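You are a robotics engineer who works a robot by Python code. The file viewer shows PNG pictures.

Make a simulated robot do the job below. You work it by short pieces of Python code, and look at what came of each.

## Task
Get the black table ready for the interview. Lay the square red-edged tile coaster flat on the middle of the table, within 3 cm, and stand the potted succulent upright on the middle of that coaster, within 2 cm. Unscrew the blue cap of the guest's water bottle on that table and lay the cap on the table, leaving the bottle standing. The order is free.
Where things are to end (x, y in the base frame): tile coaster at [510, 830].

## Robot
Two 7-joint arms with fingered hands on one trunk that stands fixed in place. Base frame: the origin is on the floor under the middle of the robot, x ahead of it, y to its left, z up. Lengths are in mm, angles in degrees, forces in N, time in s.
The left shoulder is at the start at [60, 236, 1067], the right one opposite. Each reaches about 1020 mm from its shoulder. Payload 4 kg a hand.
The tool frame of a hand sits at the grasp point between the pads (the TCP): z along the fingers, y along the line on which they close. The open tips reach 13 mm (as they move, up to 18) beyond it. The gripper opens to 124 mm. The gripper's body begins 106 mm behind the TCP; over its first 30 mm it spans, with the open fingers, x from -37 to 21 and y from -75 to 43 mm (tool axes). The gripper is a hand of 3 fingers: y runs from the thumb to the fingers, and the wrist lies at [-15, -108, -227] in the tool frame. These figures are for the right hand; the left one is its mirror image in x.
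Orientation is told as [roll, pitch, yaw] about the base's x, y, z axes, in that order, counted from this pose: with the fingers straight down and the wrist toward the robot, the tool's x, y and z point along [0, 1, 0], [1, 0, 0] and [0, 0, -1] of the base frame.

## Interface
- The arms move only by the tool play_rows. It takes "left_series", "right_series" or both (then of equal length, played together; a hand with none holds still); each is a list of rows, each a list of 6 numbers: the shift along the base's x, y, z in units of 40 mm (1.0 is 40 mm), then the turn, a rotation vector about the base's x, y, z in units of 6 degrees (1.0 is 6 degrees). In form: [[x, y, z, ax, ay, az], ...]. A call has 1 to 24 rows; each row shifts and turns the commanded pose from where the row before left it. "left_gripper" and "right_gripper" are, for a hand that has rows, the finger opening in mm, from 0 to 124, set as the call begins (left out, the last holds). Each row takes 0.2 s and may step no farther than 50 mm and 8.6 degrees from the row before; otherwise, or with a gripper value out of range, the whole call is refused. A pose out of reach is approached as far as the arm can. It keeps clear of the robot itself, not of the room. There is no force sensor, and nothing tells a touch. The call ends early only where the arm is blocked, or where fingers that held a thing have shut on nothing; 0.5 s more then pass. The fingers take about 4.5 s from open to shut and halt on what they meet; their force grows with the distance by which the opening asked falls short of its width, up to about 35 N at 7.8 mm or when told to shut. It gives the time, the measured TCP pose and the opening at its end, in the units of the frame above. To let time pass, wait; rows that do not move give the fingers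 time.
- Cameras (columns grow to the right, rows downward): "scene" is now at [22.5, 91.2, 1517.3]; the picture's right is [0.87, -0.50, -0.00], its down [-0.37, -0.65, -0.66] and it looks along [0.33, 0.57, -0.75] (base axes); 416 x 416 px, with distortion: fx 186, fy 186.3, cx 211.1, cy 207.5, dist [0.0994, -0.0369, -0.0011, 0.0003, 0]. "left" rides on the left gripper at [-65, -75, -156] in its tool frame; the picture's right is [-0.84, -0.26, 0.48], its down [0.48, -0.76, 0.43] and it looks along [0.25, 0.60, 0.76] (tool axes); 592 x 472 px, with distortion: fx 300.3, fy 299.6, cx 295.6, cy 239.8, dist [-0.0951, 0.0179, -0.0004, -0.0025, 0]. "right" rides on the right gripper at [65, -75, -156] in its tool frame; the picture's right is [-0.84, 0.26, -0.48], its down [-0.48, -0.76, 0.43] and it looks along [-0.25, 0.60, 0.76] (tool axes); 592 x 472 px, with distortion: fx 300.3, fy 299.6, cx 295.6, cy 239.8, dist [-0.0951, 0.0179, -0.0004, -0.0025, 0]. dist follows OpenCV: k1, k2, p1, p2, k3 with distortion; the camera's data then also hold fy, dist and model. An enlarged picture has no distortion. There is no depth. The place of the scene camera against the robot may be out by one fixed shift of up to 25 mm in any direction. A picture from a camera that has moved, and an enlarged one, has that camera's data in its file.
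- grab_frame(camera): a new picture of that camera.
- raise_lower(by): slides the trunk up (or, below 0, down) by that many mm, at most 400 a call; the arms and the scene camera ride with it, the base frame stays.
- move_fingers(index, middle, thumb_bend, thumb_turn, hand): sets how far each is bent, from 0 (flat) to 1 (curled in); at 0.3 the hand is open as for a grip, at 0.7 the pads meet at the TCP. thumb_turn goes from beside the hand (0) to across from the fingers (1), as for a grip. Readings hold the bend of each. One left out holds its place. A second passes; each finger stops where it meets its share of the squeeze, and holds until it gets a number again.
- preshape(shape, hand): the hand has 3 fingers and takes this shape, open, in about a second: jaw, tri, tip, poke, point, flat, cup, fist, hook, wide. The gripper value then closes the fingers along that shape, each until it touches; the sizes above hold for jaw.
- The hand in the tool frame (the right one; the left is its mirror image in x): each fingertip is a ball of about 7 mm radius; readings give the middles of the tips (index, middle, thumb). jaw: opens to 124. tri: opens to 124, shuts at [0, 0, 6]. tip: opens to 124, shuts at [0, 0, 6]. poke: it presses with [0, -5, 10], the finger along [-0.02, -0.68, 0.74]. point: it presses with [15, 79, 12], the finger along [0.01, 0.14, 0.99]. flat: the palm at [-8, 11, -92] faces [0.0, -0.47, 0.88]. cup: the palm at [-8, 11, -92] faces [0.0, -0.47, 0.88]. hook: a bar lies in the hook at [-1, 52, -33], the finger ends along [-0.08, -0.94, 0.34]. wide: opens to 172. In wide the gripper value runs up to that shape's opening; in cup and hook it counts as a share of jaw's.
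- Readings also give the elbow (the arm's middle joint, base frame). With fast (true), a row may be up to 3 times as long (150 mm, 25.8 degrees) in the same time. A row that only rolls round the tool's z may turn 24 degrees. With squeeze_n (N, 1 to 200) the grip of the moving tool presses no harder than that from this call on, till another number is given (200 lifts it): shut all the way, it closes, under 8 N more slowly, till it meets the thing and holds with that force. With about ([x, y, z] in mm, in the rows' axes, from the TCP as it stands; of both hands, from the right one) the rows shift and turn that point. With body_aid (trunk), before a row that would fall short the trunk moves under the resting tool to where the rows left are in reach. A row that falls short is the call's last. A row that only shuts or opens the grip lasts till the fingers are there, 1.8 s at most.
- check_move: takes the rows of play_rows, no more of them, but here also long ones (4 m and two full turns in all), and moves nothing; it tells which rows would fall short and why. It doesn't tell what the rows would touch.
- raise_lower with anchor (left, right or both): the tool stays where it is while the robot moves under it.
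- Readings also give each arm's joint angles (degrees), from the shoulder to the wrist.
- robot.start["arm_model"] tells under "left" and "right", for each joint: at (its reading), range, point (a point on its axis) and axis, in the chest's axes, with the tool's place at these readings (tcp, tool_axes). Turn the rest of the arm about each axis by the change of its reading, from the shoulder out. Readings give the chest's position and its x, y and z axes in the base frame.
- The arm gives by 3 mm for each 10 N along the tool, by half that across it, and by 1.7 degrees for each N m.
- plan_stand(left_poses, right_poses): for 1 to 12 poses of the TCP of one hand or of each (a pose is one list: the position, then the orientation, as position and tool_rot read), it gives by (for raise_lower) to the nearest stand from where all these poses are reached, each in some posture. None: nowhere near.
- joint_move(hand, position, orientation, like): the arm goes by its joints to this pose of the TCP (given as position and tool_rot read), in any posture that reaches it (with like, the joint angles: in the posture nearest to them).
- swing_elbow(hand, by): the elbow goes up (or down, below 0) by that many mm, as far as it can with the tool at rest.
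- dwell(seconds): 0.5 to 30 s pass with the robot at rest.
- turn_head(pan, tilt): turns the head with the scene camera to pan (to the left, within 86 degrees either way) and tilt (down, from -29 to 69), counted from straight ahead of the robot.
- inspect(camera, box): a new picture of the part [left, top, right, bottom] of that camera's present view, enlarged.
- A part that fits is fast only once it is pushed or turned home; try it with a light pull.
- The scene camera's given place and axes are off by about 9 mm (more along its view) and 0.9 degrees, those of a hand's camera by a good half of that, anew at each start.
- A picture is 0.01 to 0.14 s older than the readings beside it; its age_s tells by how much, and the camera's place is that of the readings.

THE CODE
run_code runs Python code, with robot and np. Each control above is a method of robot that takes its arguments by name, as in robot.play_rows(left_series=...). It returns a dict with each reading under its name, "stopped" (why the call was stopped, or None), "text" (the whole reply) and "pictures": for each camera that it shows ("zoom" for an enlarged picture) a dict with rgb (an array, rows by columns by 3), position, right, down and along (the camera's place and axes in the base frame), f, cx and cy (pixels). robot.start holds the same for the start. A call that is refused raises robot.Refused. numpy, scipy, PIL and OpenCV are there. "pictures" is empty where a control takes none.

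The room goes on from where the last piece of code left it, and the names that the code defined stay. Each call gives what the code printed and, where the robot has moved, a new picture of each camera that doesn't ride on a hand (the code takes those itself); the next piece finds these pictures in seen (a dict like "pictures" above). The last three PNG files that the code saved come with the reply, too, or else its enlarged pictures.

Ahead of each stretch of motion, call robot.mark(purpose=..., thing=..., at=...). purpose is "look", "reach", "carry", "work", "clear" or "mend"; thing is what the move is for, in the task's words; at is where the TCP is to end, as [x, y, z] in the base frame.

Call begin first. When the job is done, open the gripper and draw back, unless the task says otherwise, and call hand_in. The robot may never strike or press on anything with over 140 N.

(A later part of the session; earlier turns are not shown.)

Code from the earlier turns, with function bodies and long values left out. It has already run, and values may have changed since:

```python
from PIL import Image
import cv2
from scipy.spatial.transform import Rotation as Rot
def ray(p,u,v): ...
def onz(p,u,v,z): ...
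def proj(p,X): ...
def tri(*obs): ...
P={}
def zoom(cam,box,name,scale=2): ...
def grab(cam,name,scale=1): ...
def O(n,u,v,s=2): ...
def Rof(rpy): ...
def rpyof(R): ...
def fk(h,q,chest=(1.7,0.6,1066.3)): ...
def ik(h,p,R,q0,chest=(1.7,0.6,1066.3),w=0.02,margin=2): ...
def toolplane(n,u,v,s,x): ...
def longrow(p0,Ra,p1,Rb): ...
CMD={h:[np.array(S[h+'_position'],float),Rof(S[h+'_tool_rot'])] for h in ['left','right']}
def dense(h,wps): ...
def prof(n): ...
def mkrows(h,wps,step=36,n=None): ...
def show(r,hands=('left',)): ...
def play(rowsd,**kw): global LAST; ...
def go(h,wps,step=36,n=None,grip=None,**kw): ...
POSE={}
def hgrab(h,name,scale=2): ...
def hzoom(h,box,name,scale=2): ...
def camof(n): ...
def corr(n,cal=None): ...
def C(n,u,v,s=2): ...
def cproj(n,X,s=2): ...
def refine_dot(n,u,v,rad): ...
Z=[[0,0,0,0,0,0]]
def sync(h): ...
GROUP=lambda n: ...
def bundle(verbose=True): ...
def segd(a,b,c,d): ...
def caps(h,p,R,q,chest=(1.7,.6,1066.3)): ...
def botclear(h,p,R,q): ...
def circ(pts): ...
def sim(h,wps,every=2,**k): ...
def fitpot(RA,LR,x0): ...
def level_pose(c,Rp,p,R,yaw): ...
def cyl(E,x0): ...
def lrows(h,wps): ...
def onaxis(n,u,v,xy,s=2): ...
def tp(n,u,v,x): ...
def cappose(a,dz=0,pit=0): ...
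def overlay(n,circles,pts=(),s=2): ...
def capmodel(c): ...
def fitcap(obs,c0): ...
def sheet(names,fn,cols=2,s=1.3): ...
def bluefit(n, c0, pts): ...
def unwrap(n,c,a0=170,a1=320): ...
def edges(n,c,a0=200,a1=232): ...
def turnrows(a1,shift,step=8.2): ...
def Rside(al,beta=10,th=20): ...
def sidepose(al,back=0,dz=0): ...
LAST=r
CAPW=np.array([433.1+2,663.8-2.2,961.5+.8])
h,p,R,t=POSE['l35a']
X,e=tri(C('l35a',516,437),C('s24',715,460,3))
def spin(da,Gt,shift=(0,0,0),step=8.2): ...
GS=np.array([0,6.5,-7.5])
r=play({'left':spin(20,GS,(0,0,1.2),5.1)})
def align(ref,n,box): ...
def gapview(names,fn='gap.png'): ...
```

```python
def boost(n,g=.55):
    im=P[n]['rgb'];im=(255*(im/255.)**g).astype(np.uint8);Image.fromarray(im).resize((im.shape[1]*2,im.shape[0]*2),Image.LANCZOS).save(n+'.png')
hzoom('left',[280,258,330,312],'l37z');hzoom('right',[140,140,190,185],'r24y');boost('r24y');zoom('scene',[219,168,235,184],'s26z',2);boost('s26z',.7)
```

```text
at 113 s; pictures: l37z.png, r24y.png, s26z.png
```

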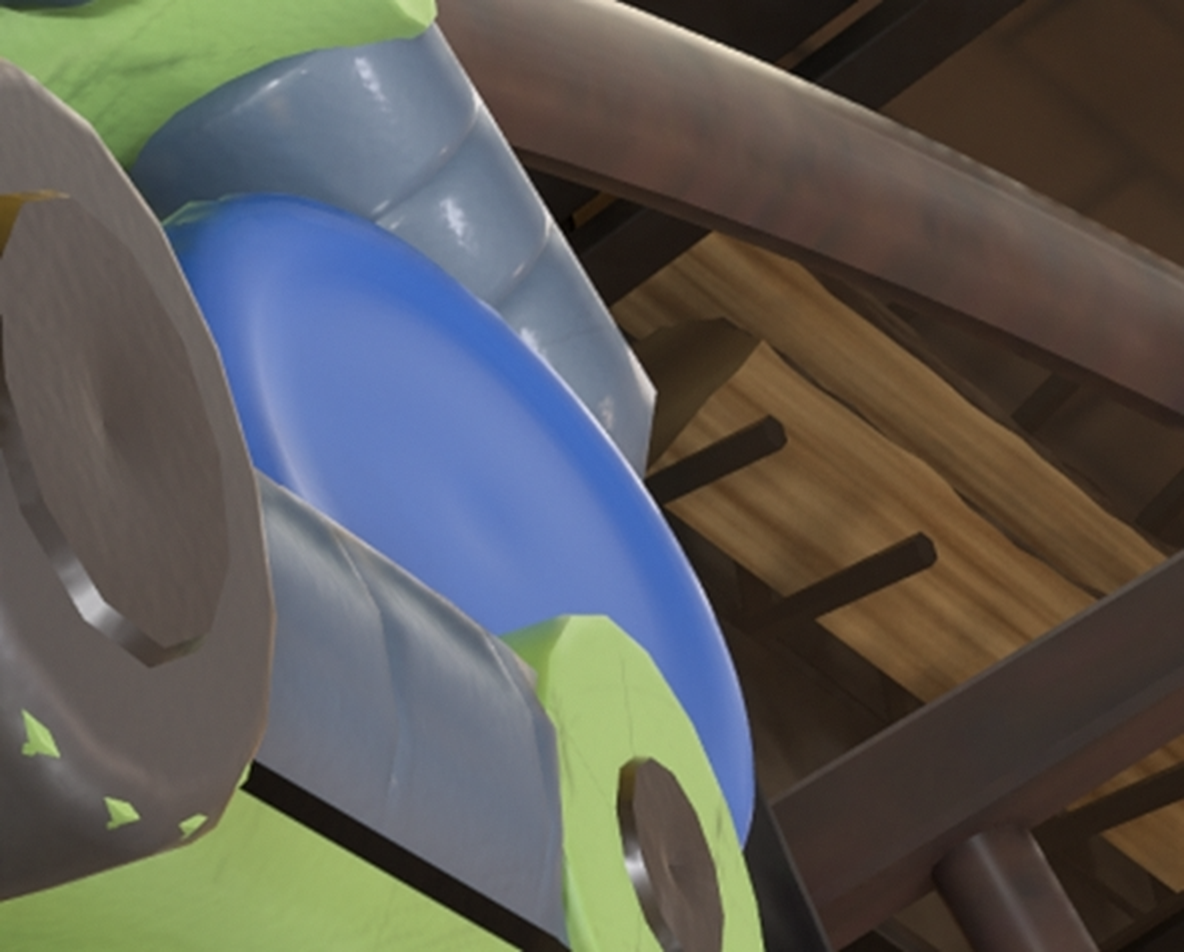

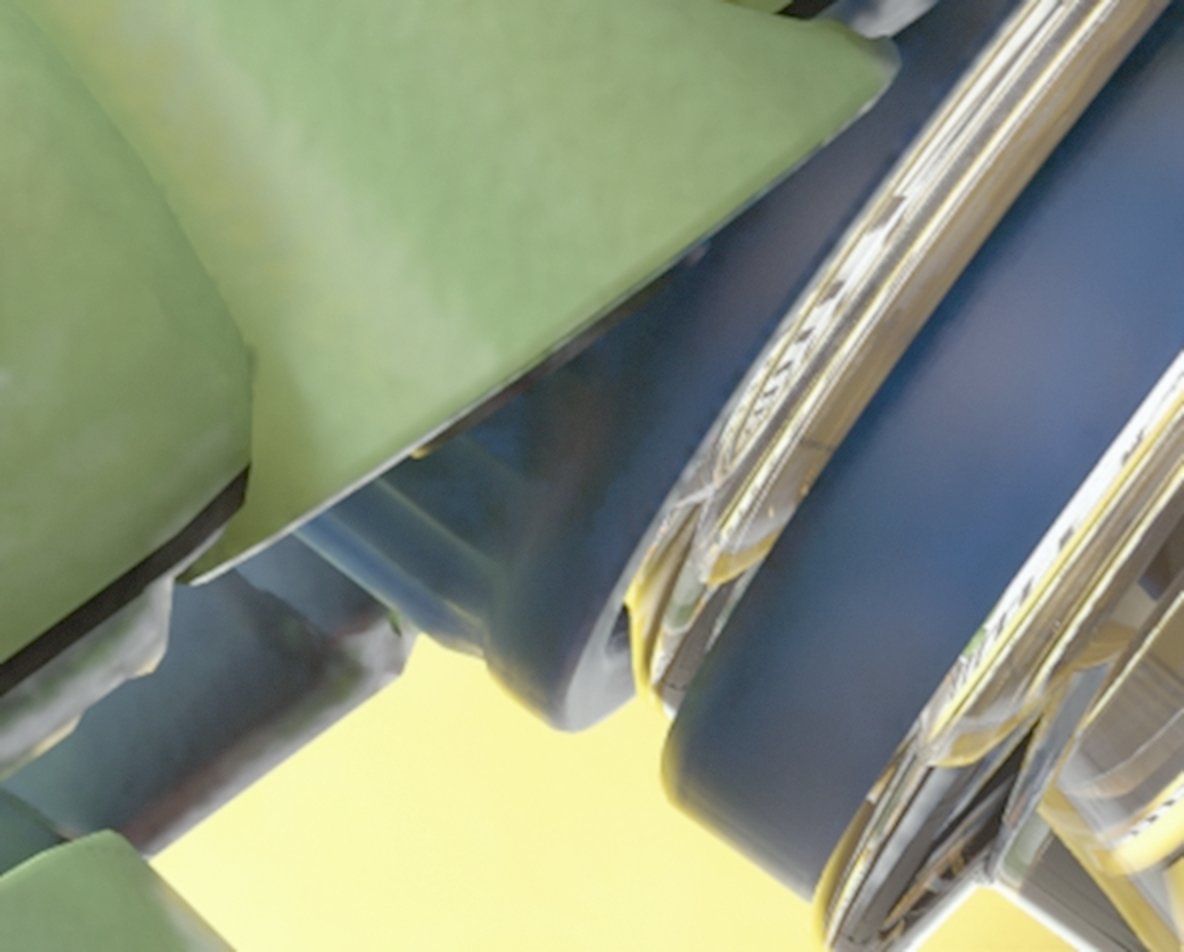

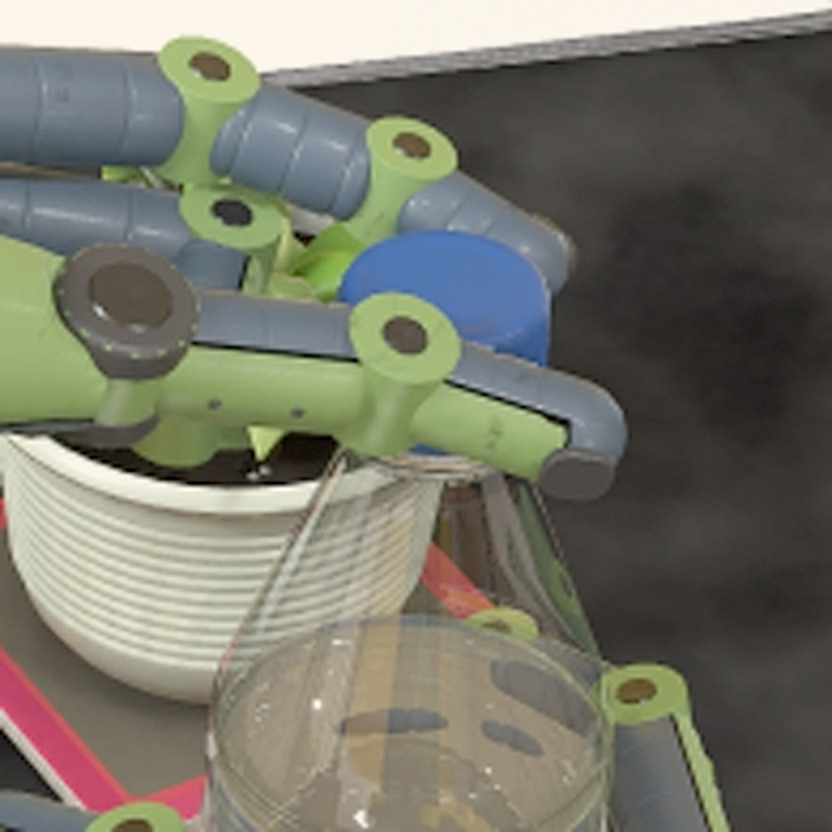

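```python
r=play({'left':spin(13.5,GS,(0,0,.6),5.1)})
hzoom('left',[280,258,330,312],'l38z');hzoom('right',[130,90,240,195],'r25z');hzoom('right',[140,140,190,185],'r25y');boost('r25y');show(r,['right'])
gapview(['r23z','r24z','r25z'])
```

```text
t 113.8 stopped None chest [1.0, 2.5, 1066.6]
left [442.4, 658.4, 958.9] [-80.6, -3.4, 78.1] cmd [445.4 658.4 962.7] [-80.6  -3.4  78.2] open 23.7 [0.59, 0.99, 0.61, 1.0]
  tips [[-1.1, 22.7, 6.4], [7.7, -2.6, -68.5], [-2.7, -16.3, 9.1]] q [87.7, 23.9, 20.7, 130.1, 133.1, 68.2, -102.9] elbow [82.0, 535.6, 1328.6]
  tips base [[453.4, 679.2, 960.3], [374.5, 669.8, 962.3], [448.2, 640.5, 959.1]]
t 113.8 stopped None chest [1.0, 2.5, 1066.6]
right [416.5, 697.4, 853.0] [79.8, -1.2, 0.4] cmd [415.9 697.4 849.4] [80. -1.  0.] open 53.6 [0.5, 0.55, 0.53, 1.0]
  tips [[7.9, 38.5, 4.1], [-8.4, 31.2, 4.9], [-1.2, -28.2, 8.9]] q [-72.2, 113.5, -23.3, 21.4, 58.7, -22.0, 47.1] elbow [181.1, 137.6, 1000.4]
  tips base [[454.8, 703.1, 860.9], [447.9, 701.0, 844.5], [388.3, 705.8, 849.7]]
r23z [6.5, -4.0] 0.79
r24z [4.25, -0.5] 0.78
r25z [1.25, 5.0] 0.76
at 114 s; pictures: scene, r25z.png, r25y.png, gap.png
```

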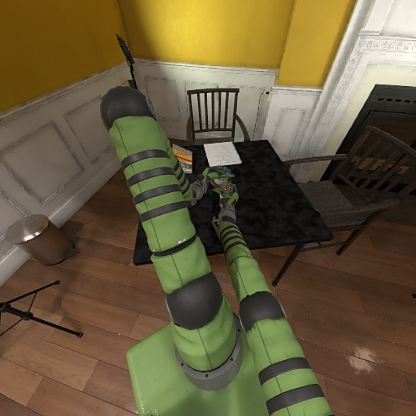

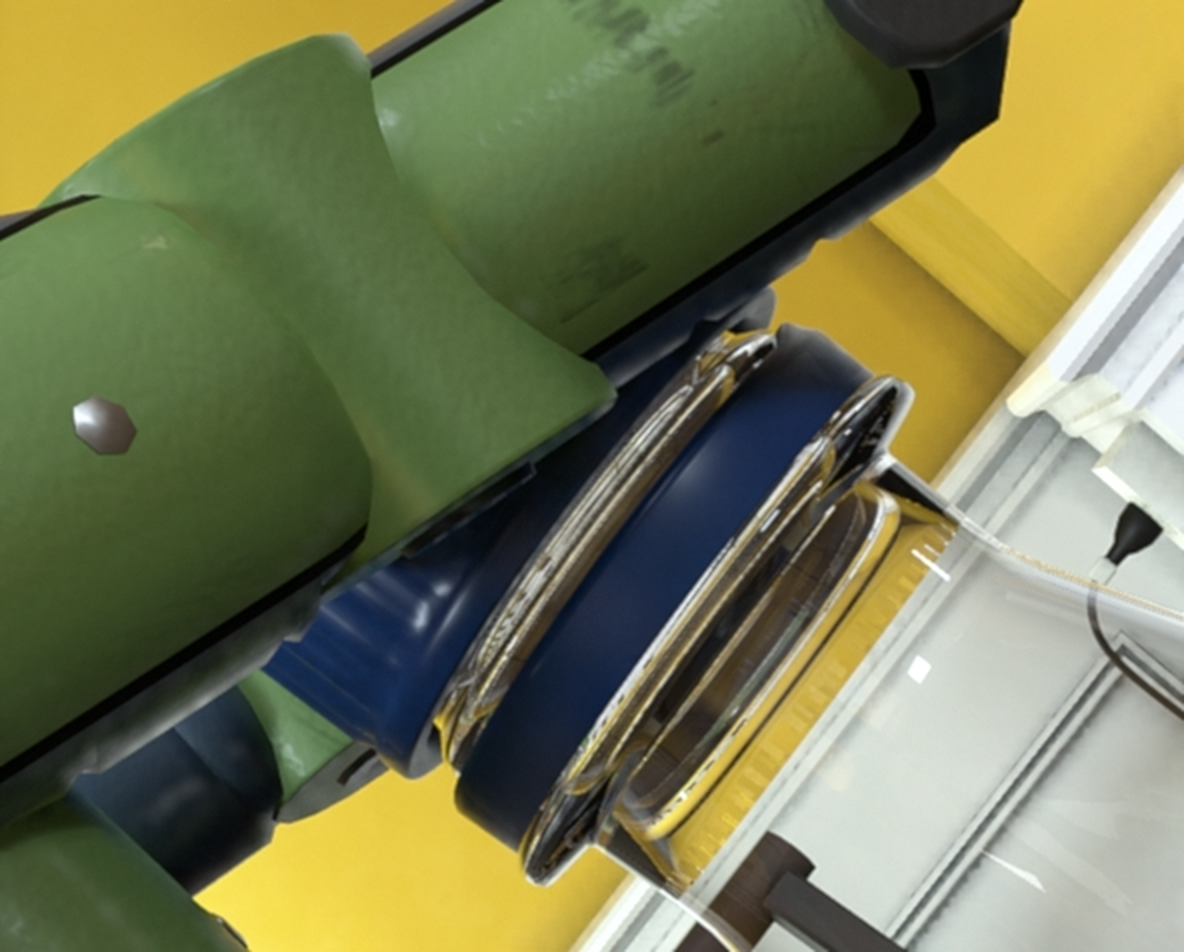

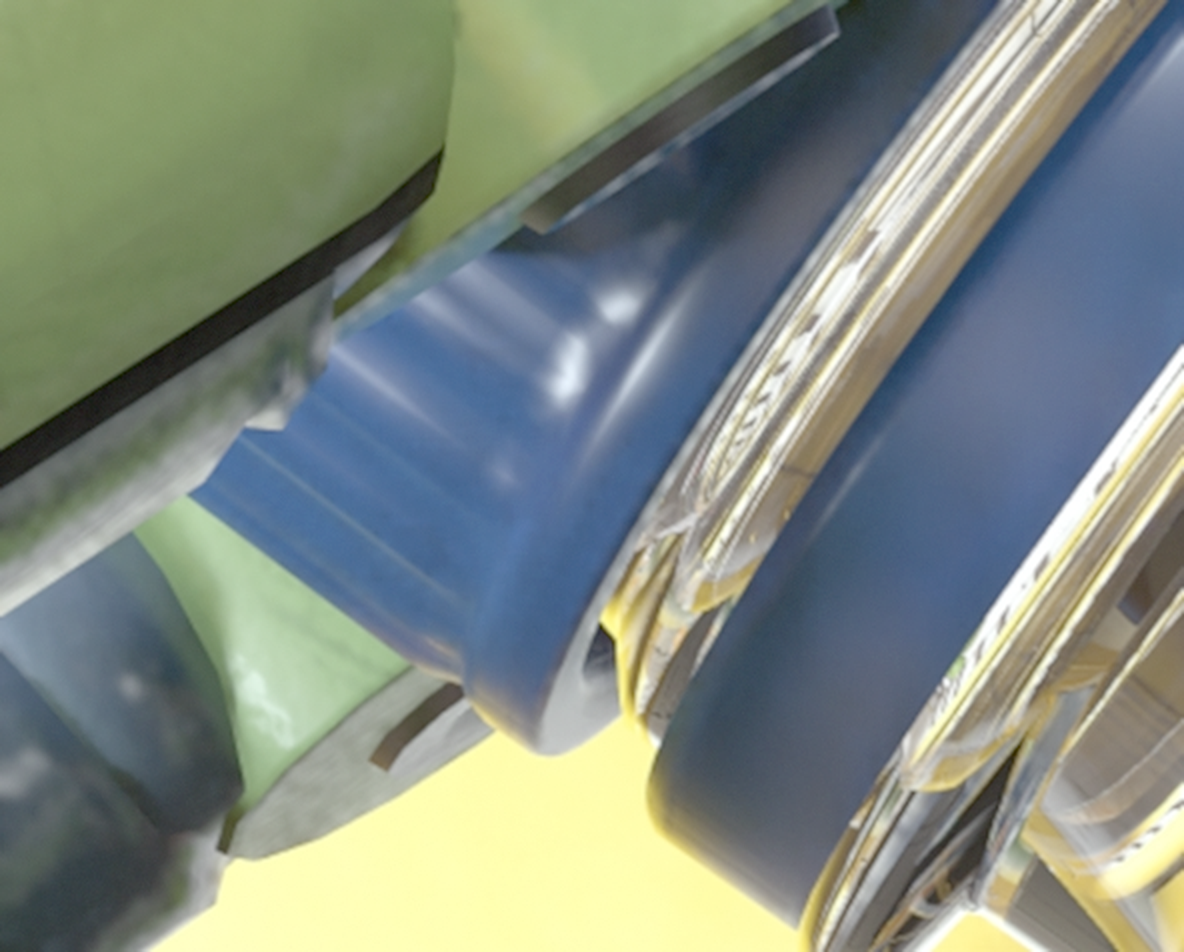

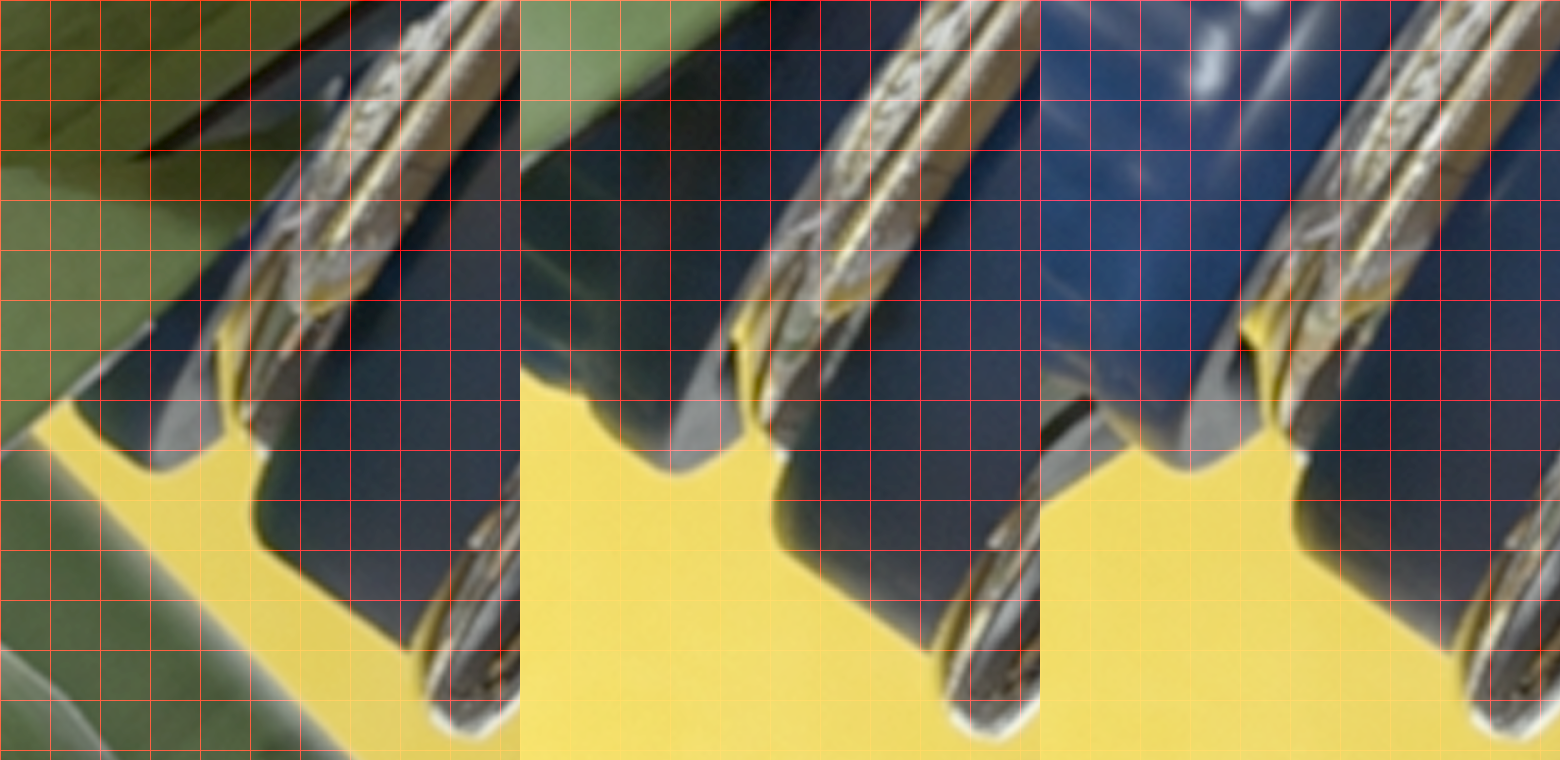

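```python
import inspect as _i
print(CMD, CAPW, GS)
hgrab('left','l30'); hgrab('right','r30'); zoom('scene',[180,130,280,230],'s30',2)
```

```text
{'left': [array([445.4, 658.4, 962.7]), array([[-0.1,  0.2,  1. ],
       [ 0.1,  1. , -0.2],
       [-1. ,  0.1, -0.2]])], 'right': [array([415.9, 697.4, 849.4]), array([[-0. ,  1. ,  0. ],
       [ 0.2,  0. ,  1. ],
       [ 1. ,  0. , -0.2]])]} [435.1 661.6 962.3] [ 0.   6.5 -7.5]
at 114 s; pictures: l30.png, r30.png, s30.png
```

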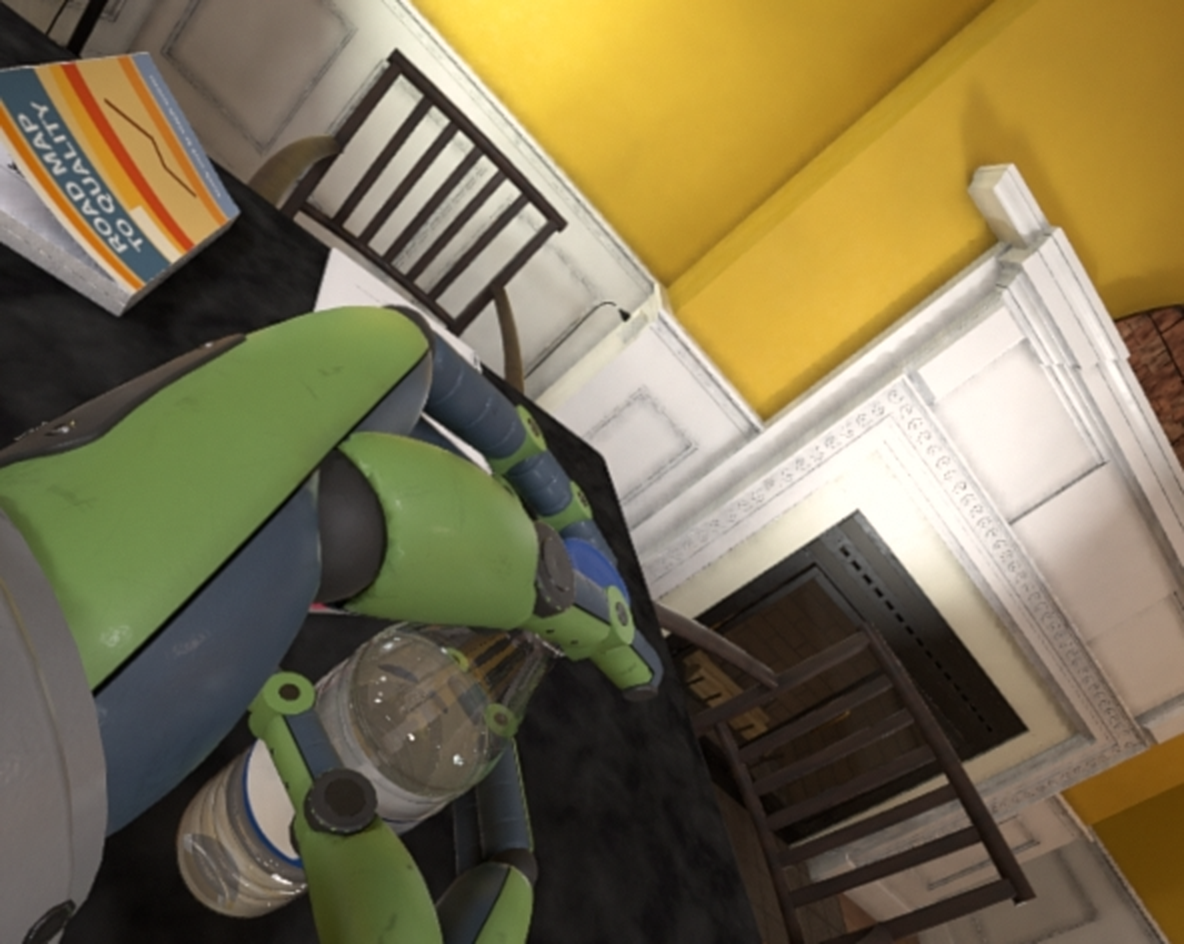

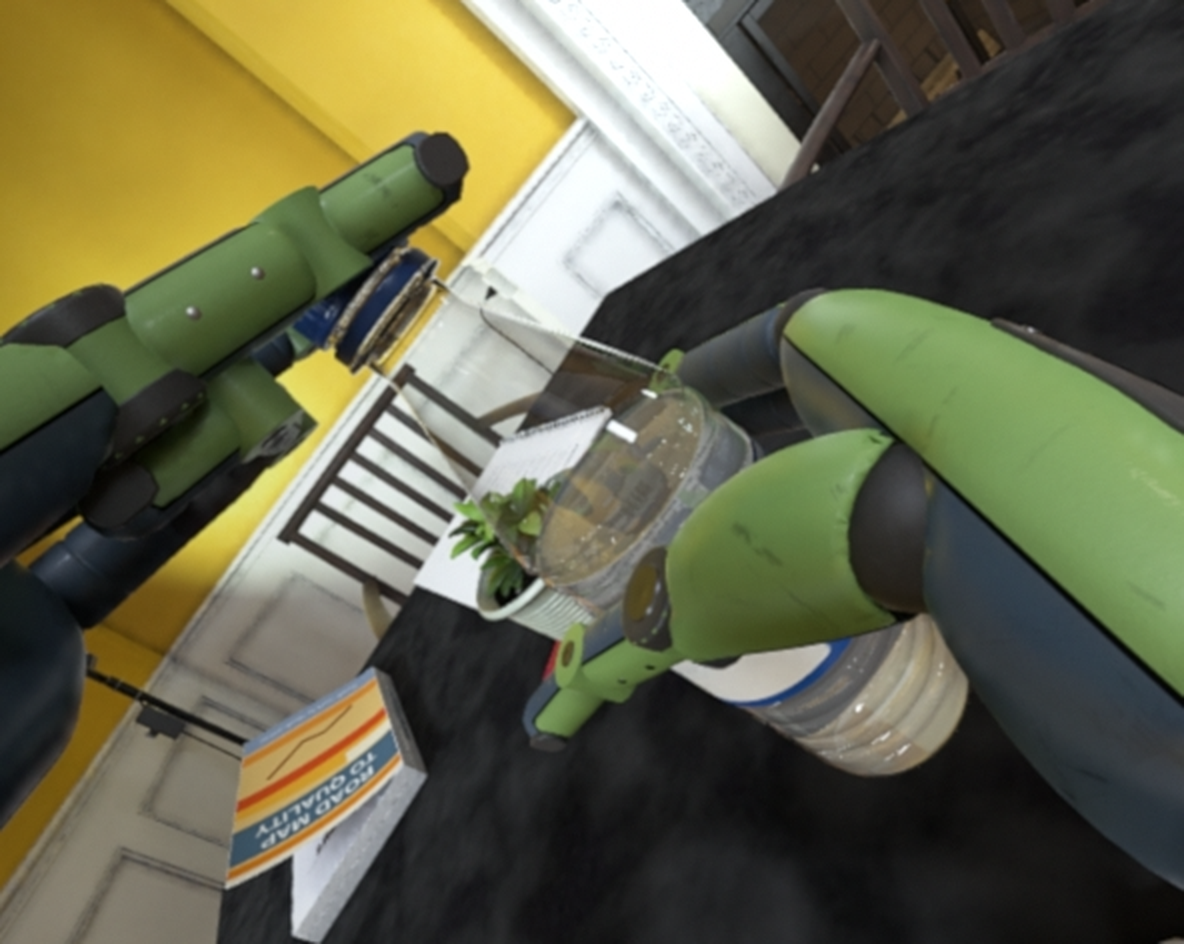

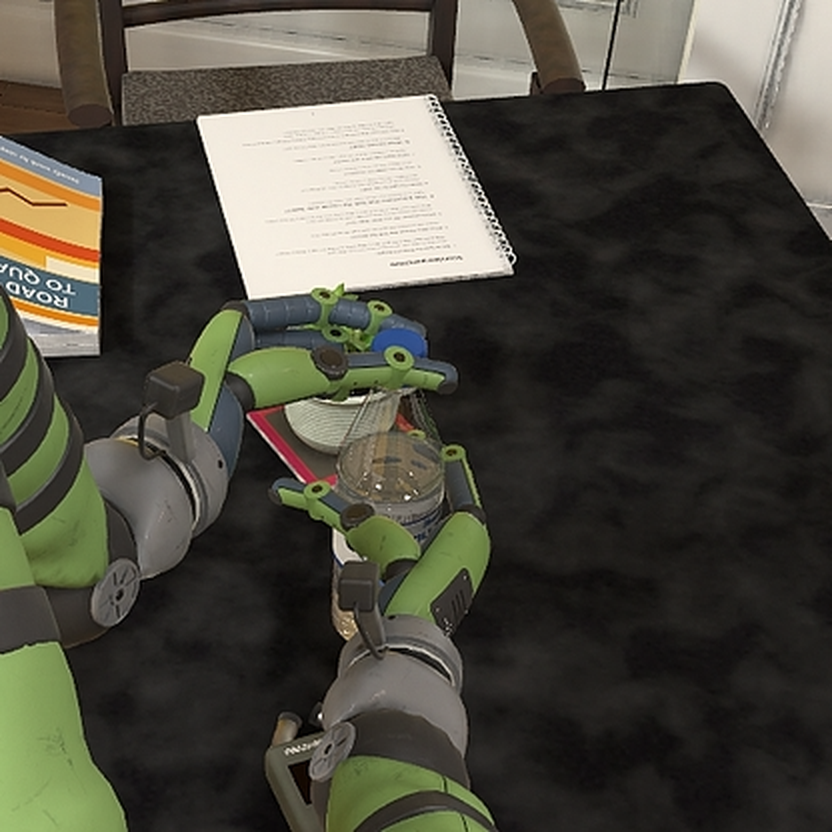

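```python
show(LAST,('left','right'))
print(Z)
rows=spin(-66,GS,shift=(-1.5,-2.5,-1.5))
print(len(rows))
r=robot.check_move(left_series=rows);print(r['text'])
print(CMD['left'][0]+CMD['left'][1]@GS)
hzoom('left',[230,210,400,390],'l30z');hzoom('right',[130,90,240,195],'r30z');zoom('scene',[205,160,245,195],'s30z',3)
```

```text
t 113.8 stopped None chest [1.0, 2.5, 1066.6]
left [442.4, 658.4, 958.9] [-80.6, -3.4, 78.1] cmd [445.4 658.4 962.7] [-80.6  -3.4  78.2] open 23.7 [0.59, 0.99, 0.61, 1.0]
  tips [[-1.1, 22.7, 6.4], [7.7, -2.6, -68.5], [-2.7, -16.3, 9.1]] q [87.7, 23.9, 20.7, 130.1, 133.1, 68.2, -102.9] elbow [82.0, 535.6, 1328.6]
  tips base [[453.4, 679.2, 960.3], [374.5, 669.8, 962.3], [448.2, 640.5, 959.1]]
right [416.5, 697.4, 853.0] [79.8, -1.2, 0.4] cmd [415.9 697.4 849.4] [80. -1.  0.] open 53.6 [0.5, 0.55, 0.53, 1.0]
  tips [[7.9, 38.5, 4.1], [-8.4, 31.2, 4.9], [-1.2, -28.2, 8.9]] q [-72.2, 113.5, -23.3, 21.4, 58.7, -22.0, 47.1] elbow [181.1, 137.6, 1000.4]
  tips base [[454.8, 703.1, 860.9], [447.9, 701.0, 844.5], [388.3, 705.8, 849.7]]
[[0, 0, 0, 0, 0, 0]]
12
every row is in reach
left fingertips at the last pose, as now bent (base frame): [[455.0, 654.0, 961.0], [413.0, 723.0, 963.0], [417.0, 643.0, 959.0]]
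[439.5 666.2 964.3]
at 114 s; pictures: scene, l30z.png, r30z.png, s30z.png
```

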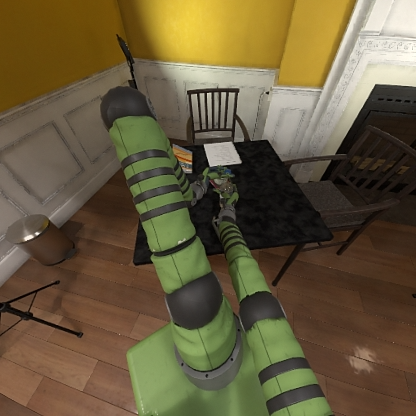

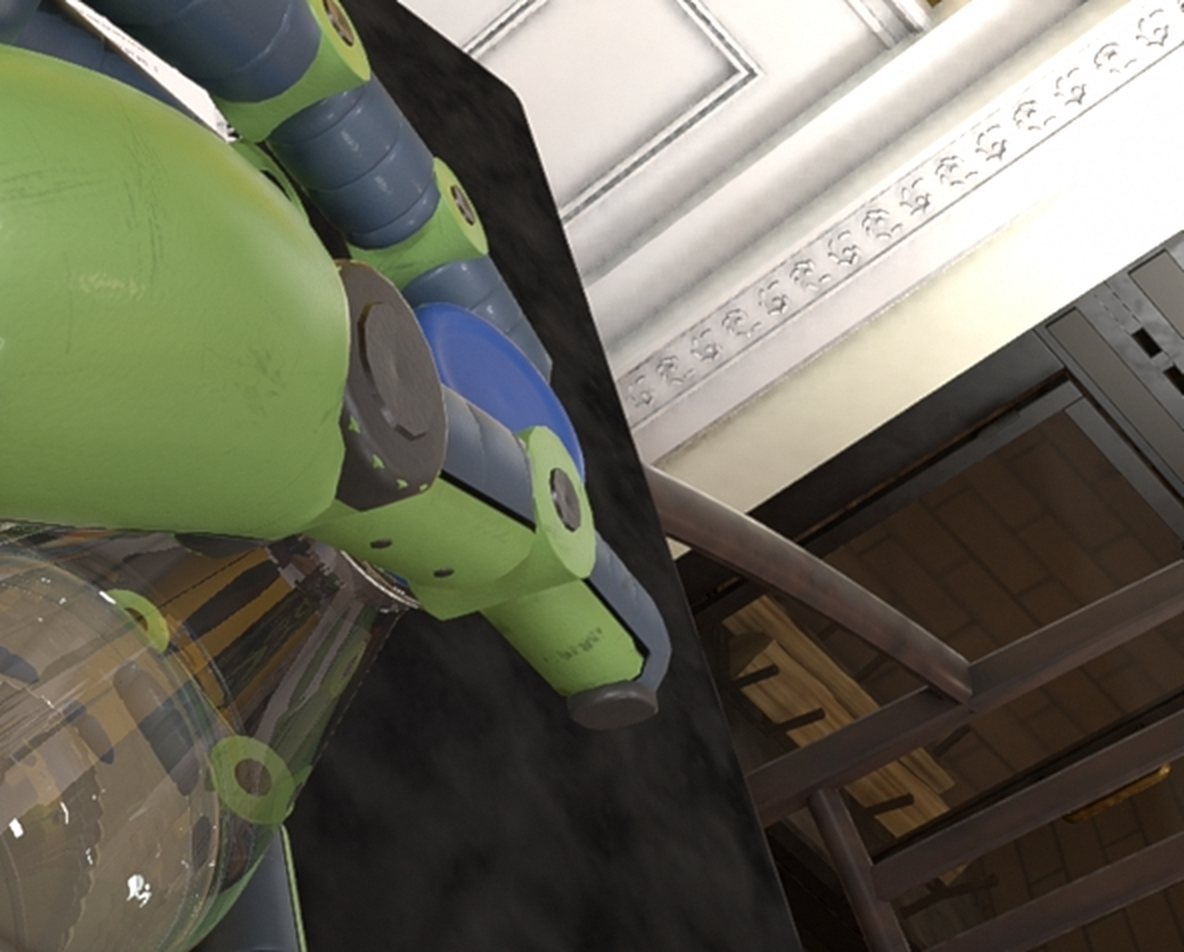

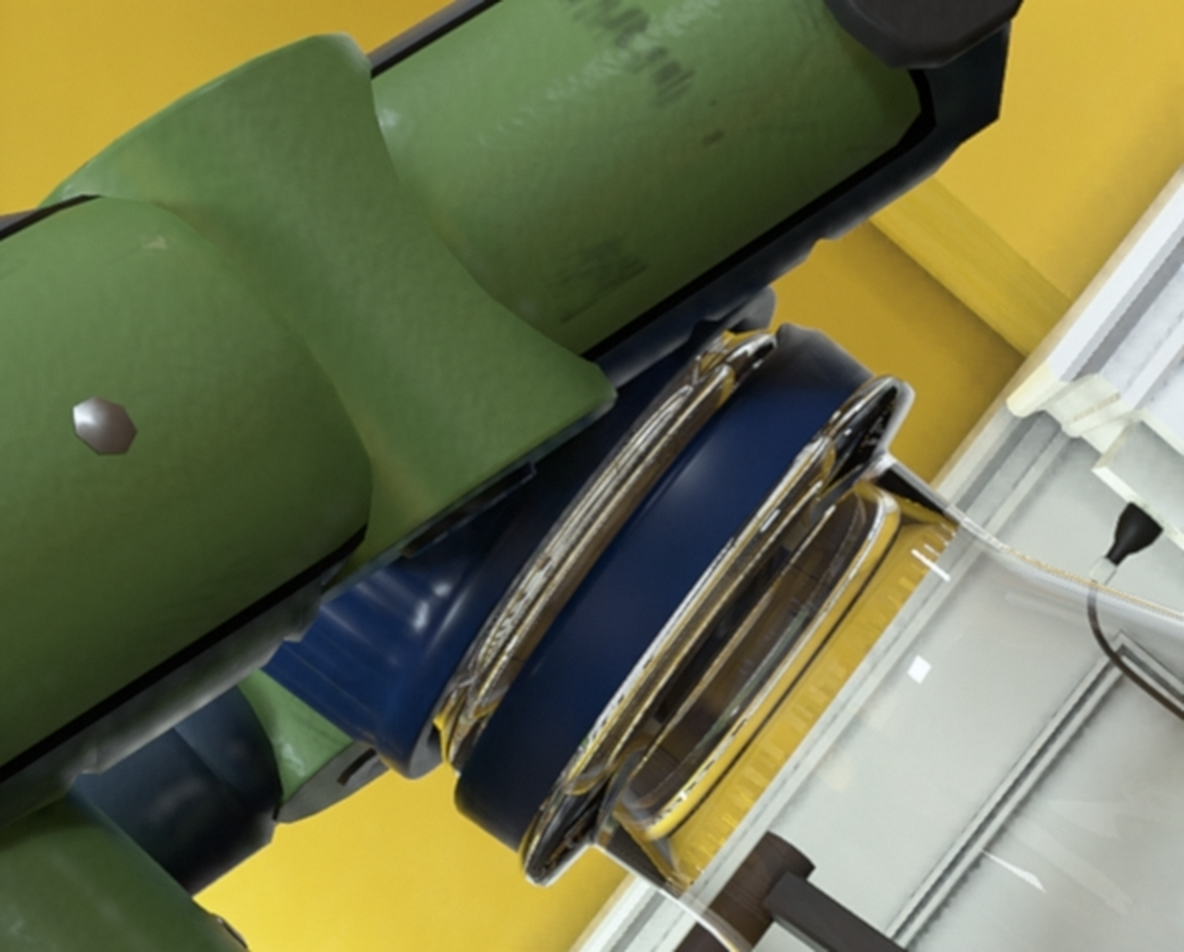

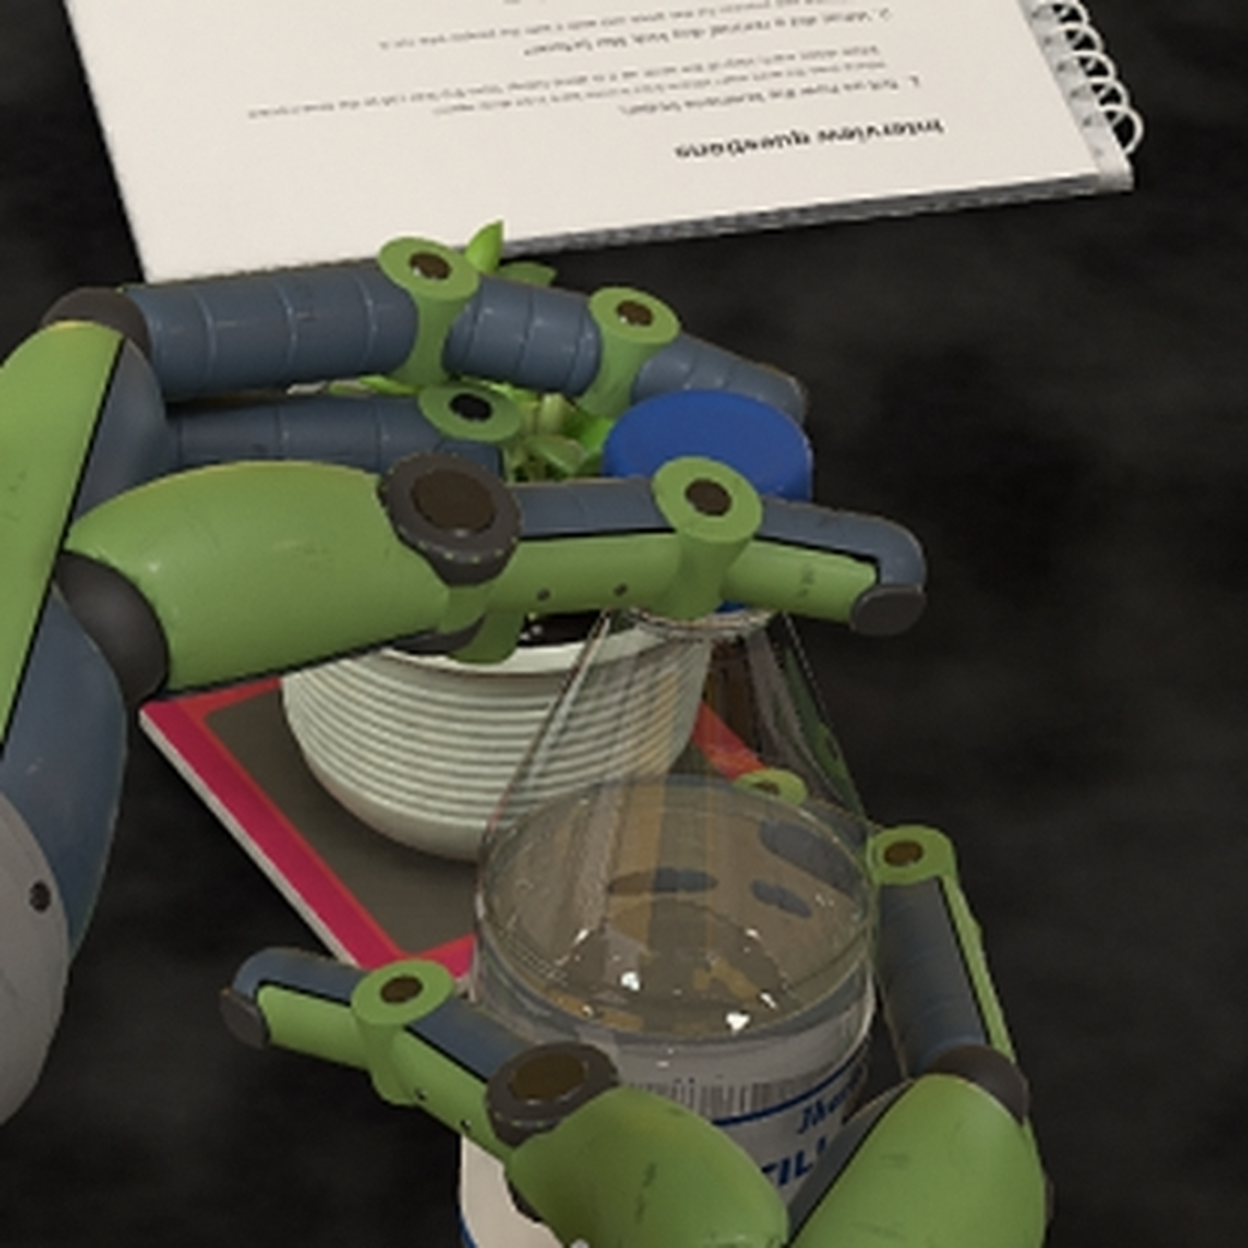

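```python
rows=spin(-62,GS,shift=(-1.5,-2.0,-1.5))
endp=CMD['left'][0]+np.array(rows)[:,:3].sum(0)*40
robot.mark(purpose='work',thing="blue cap of the guest's water bottle",at=[float(x) for x in endp])
r=play({'left':Z},left_gripper=60)
show(r,('right',))
hzoom('right',[130,90,240,195],'r31z');zoom('scene',[205,160,245,195],'s31z',3)
gapview(['r22z','r25z','r31z'])
```

```text
t 115.4 stopped None chest [-0.0, 1.6, 1066.1]
left [441.8, 659.6, 962.1] [-80.6, -3.1, 78.1] cmd [445.4 658.4 962.7] [-80.6  -3.4  78.2] open 60.6 [0.51, 0.93, 0.5, 1.0]
  tips [[-0.3, 37.2, 5.1], [9.0, -6.4, -60.1], [-0.6, -38.5, 6.2]] q [87.7, 23.7, 20.7, 129.9, 133.1, 67.8, -102.5] elbow [81.6, 536.3, 1328.4]
  tips base [[454.4, 694.9, 963.6], [381.0, 665.8, 962.7], [440.0, 620.7, 959.6]]
t 115.4 stopped None chest [-0.0, 1.6, 1066.1]
right [415.3, 695.3, 852.7] [80.0, -1.4, -0.3] cmd [415.9 697.4 849.4] [80. -1.  0.] open 53.5 [0.5, 0.55, 0.54, 1.0]
  tips [[7.9, 38.5, 4.1], [-8.4, 31.2, 4.9], [-1.2, -28.2, 8.9]] q [-72.6, 113.3, -23.2, 22.4, 58.9, -23.1, 47.4] elbow [179.0, 138.2, 1004.0]
  tips base [[453.6, 700.5, 860.7], [446.7, 698.5, 844.3], [387.2, 704.0, 849.3]]
r22z [0.0, 0.0] 1.0
r25z [1.25, 5.0] 0.76
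r31z [5.5, -1.0] 0.81
at 115 s; pictures: scene, r31z.png, s31z.png, gap.png
```

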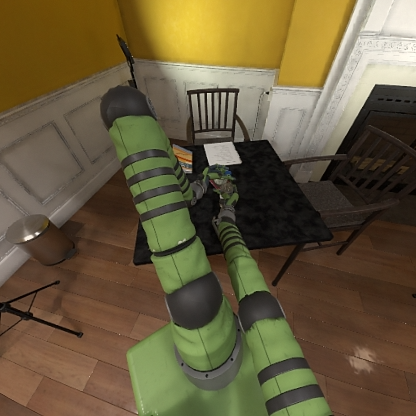

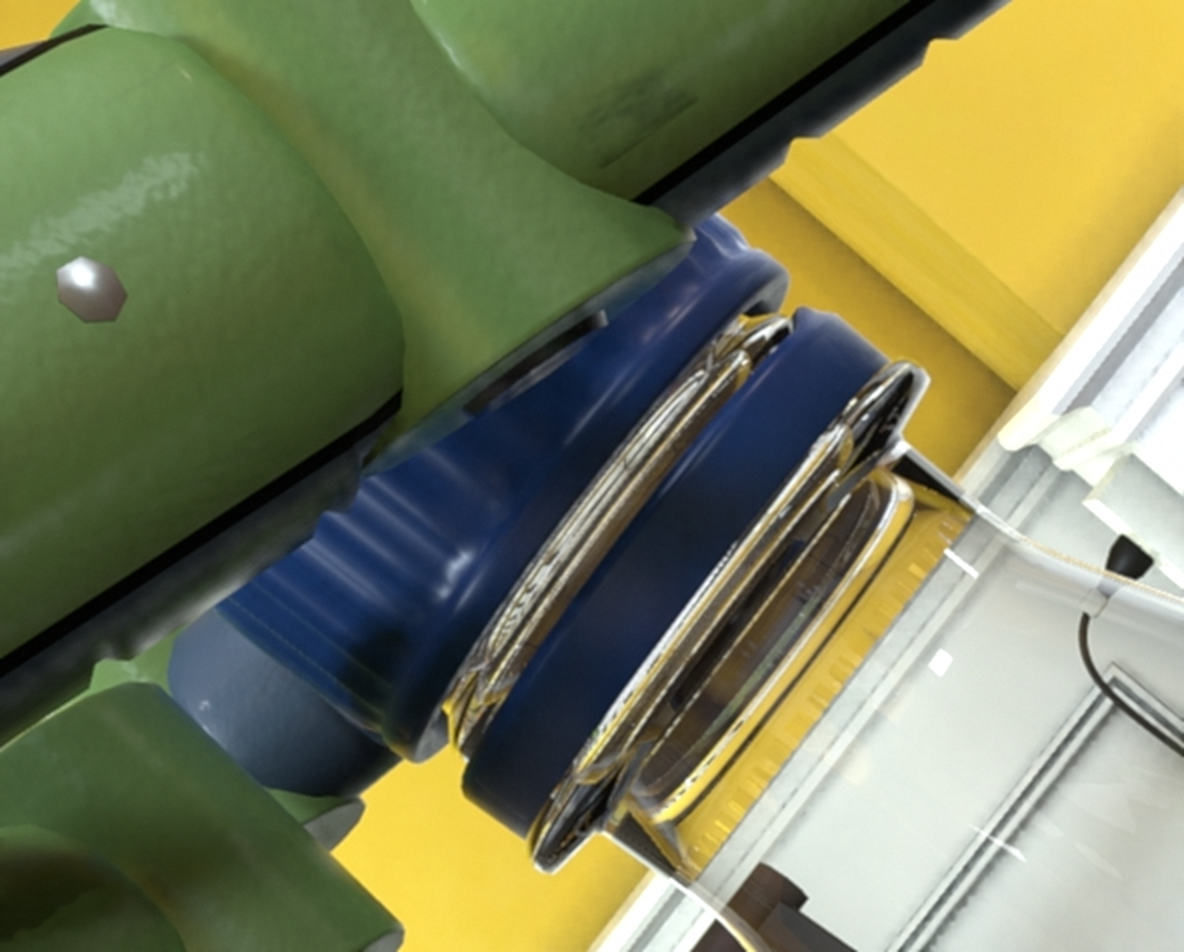

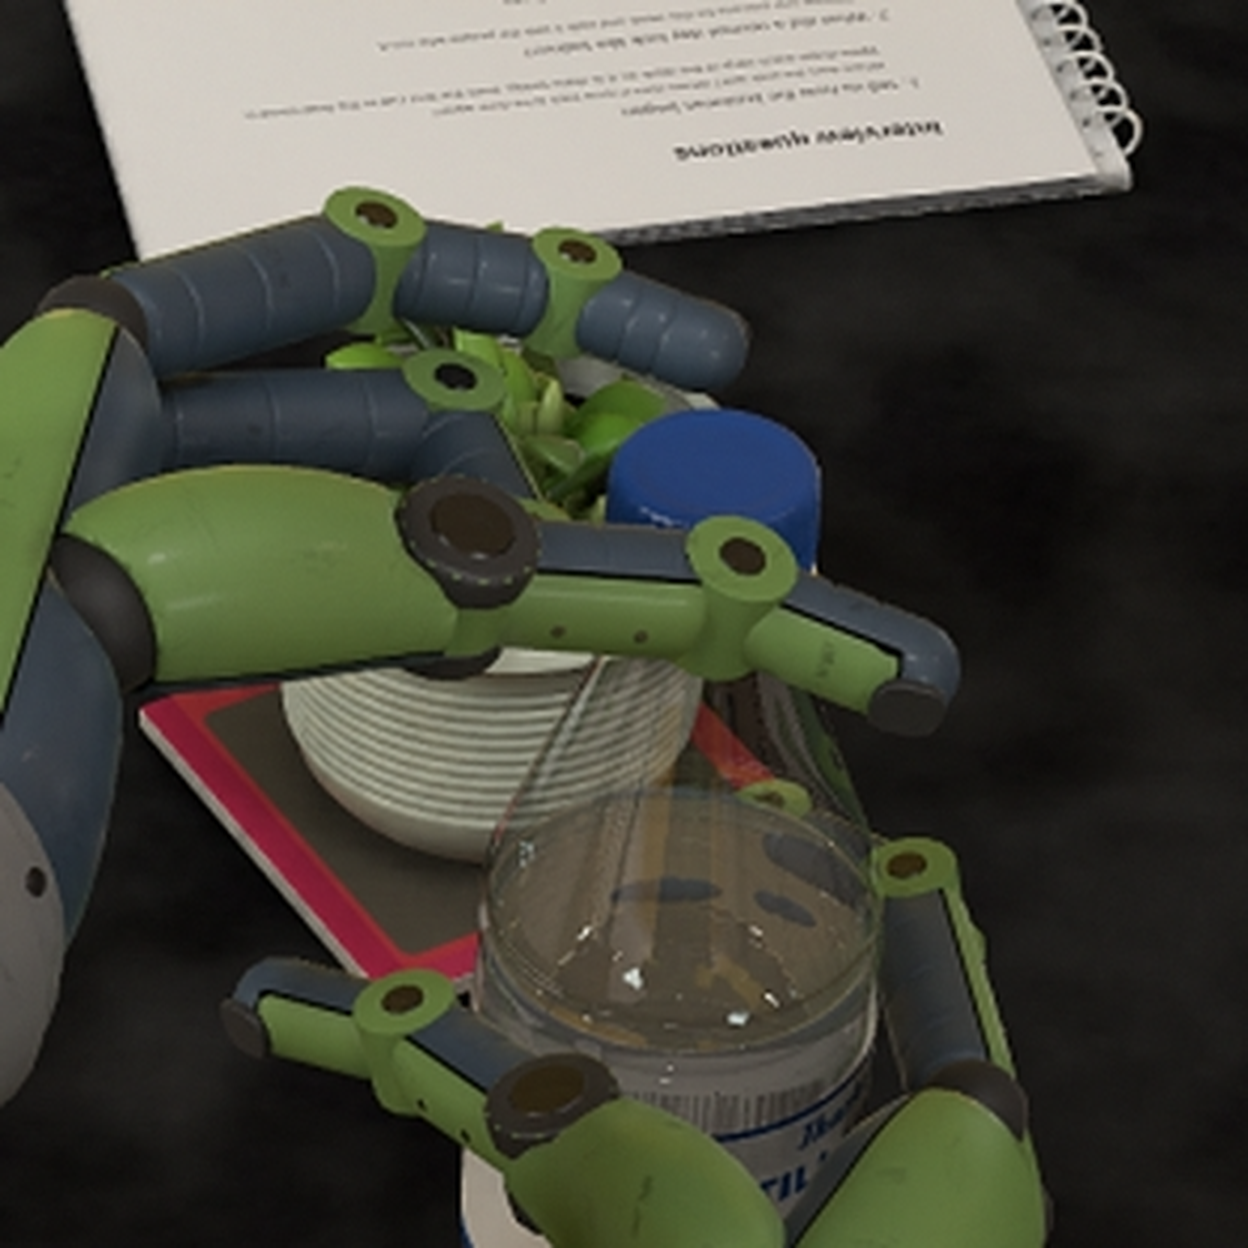

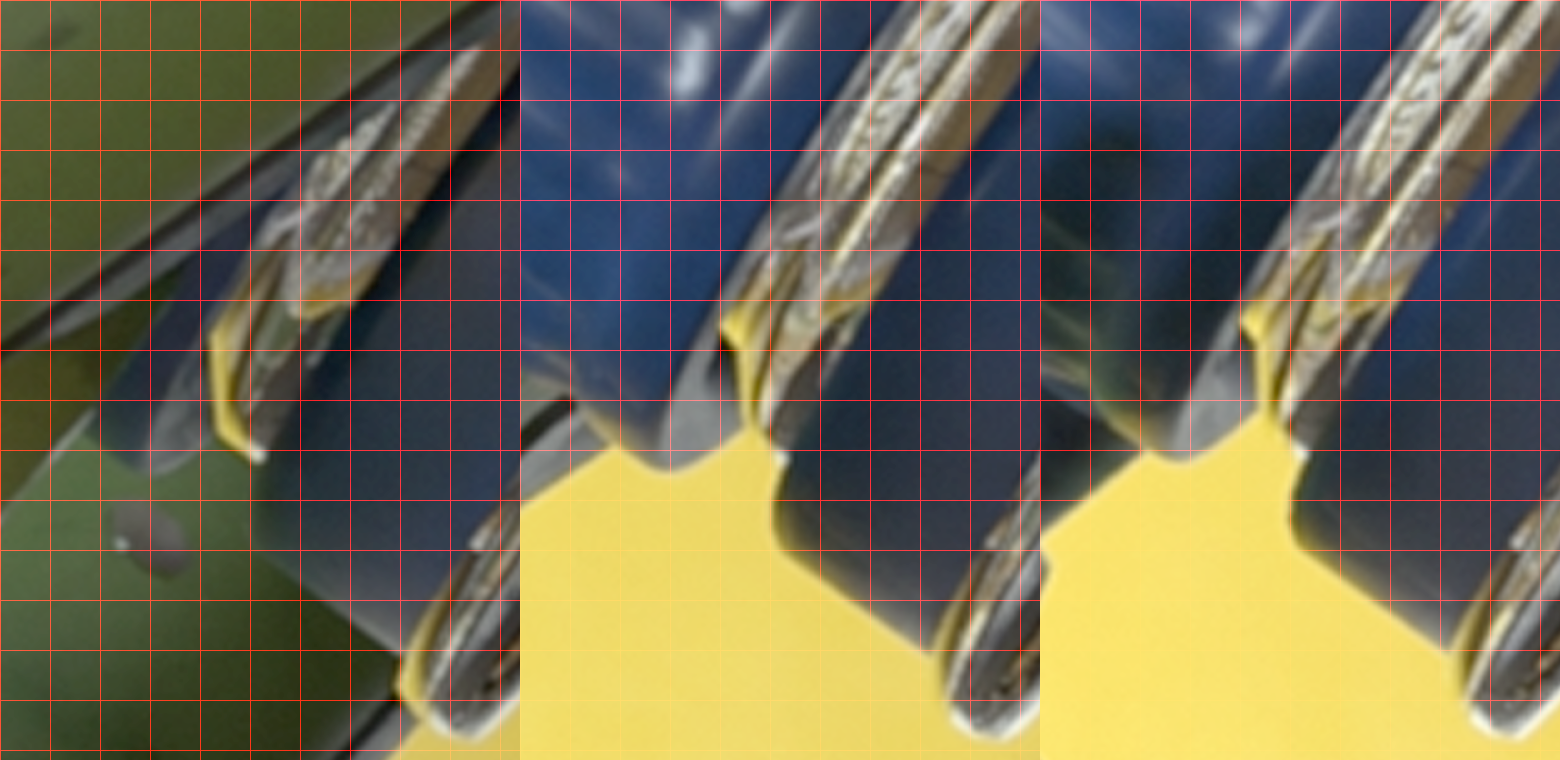

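```python
cnow=CMD['left'][0]+CMD['left'][1]@GS
rows=spin(-62,GS,shift=CAPW+[1,0,0]-cnow)
endp=CMD['left'][0]+np.array(rows)[:,:3].sum(0)*40
print(robot.check_move(left_series=rows)['text'])
robot.mark(purpose='reach',thing="blue cap of the guest's water bottle",at=[float(x) for x in endp])
r=play({'left':rows})
print(np.array(r['left_position'])+Rof(r['left_tool_rot'])@GS)
hzoom('left',[230,210,400,390],'l32z');hzoom('right',[130,90,240,195],'r32z');zoom('scene',[205,160,245,195],'s32z',3)
```

```text
every row is in reach
left fingertips at the last pose, as now bent (base frame): [[466.0, 659.0, 960.0], [406.0, 709.0, 959.0], [394.0, 637.0, 957.0]]
t 118.1 stopped None chest [0.2, 2.1, 1065.8]
left [429.5, 654.7, 957.6] [-80.6, -3.2, 16.2] cmd [432.  652.7 960.7] [-80.6  -3.4  16.2] open 60.8 [0.5, 0.93, 0.51, 1.0]
  tips [[-0.3, 37.2, 5.1], [9.0, -6.4, -60.1], [-0.6, -38.5, 6.2]] q [81.4, 41.5, 16.1, 79.6, 60.1, 86.6, -55.1] elbow [114.8, 597.8, 1223.0]
  tips base [[466.6, 660.2, 959.1], [406.4, 711.3, 958.2], [394.3, 638.0, 955.0]]
[433.6 663.6 959.2]
at 118 s; pictures: scene, l32z.png, r32z.png, s32z.png
```

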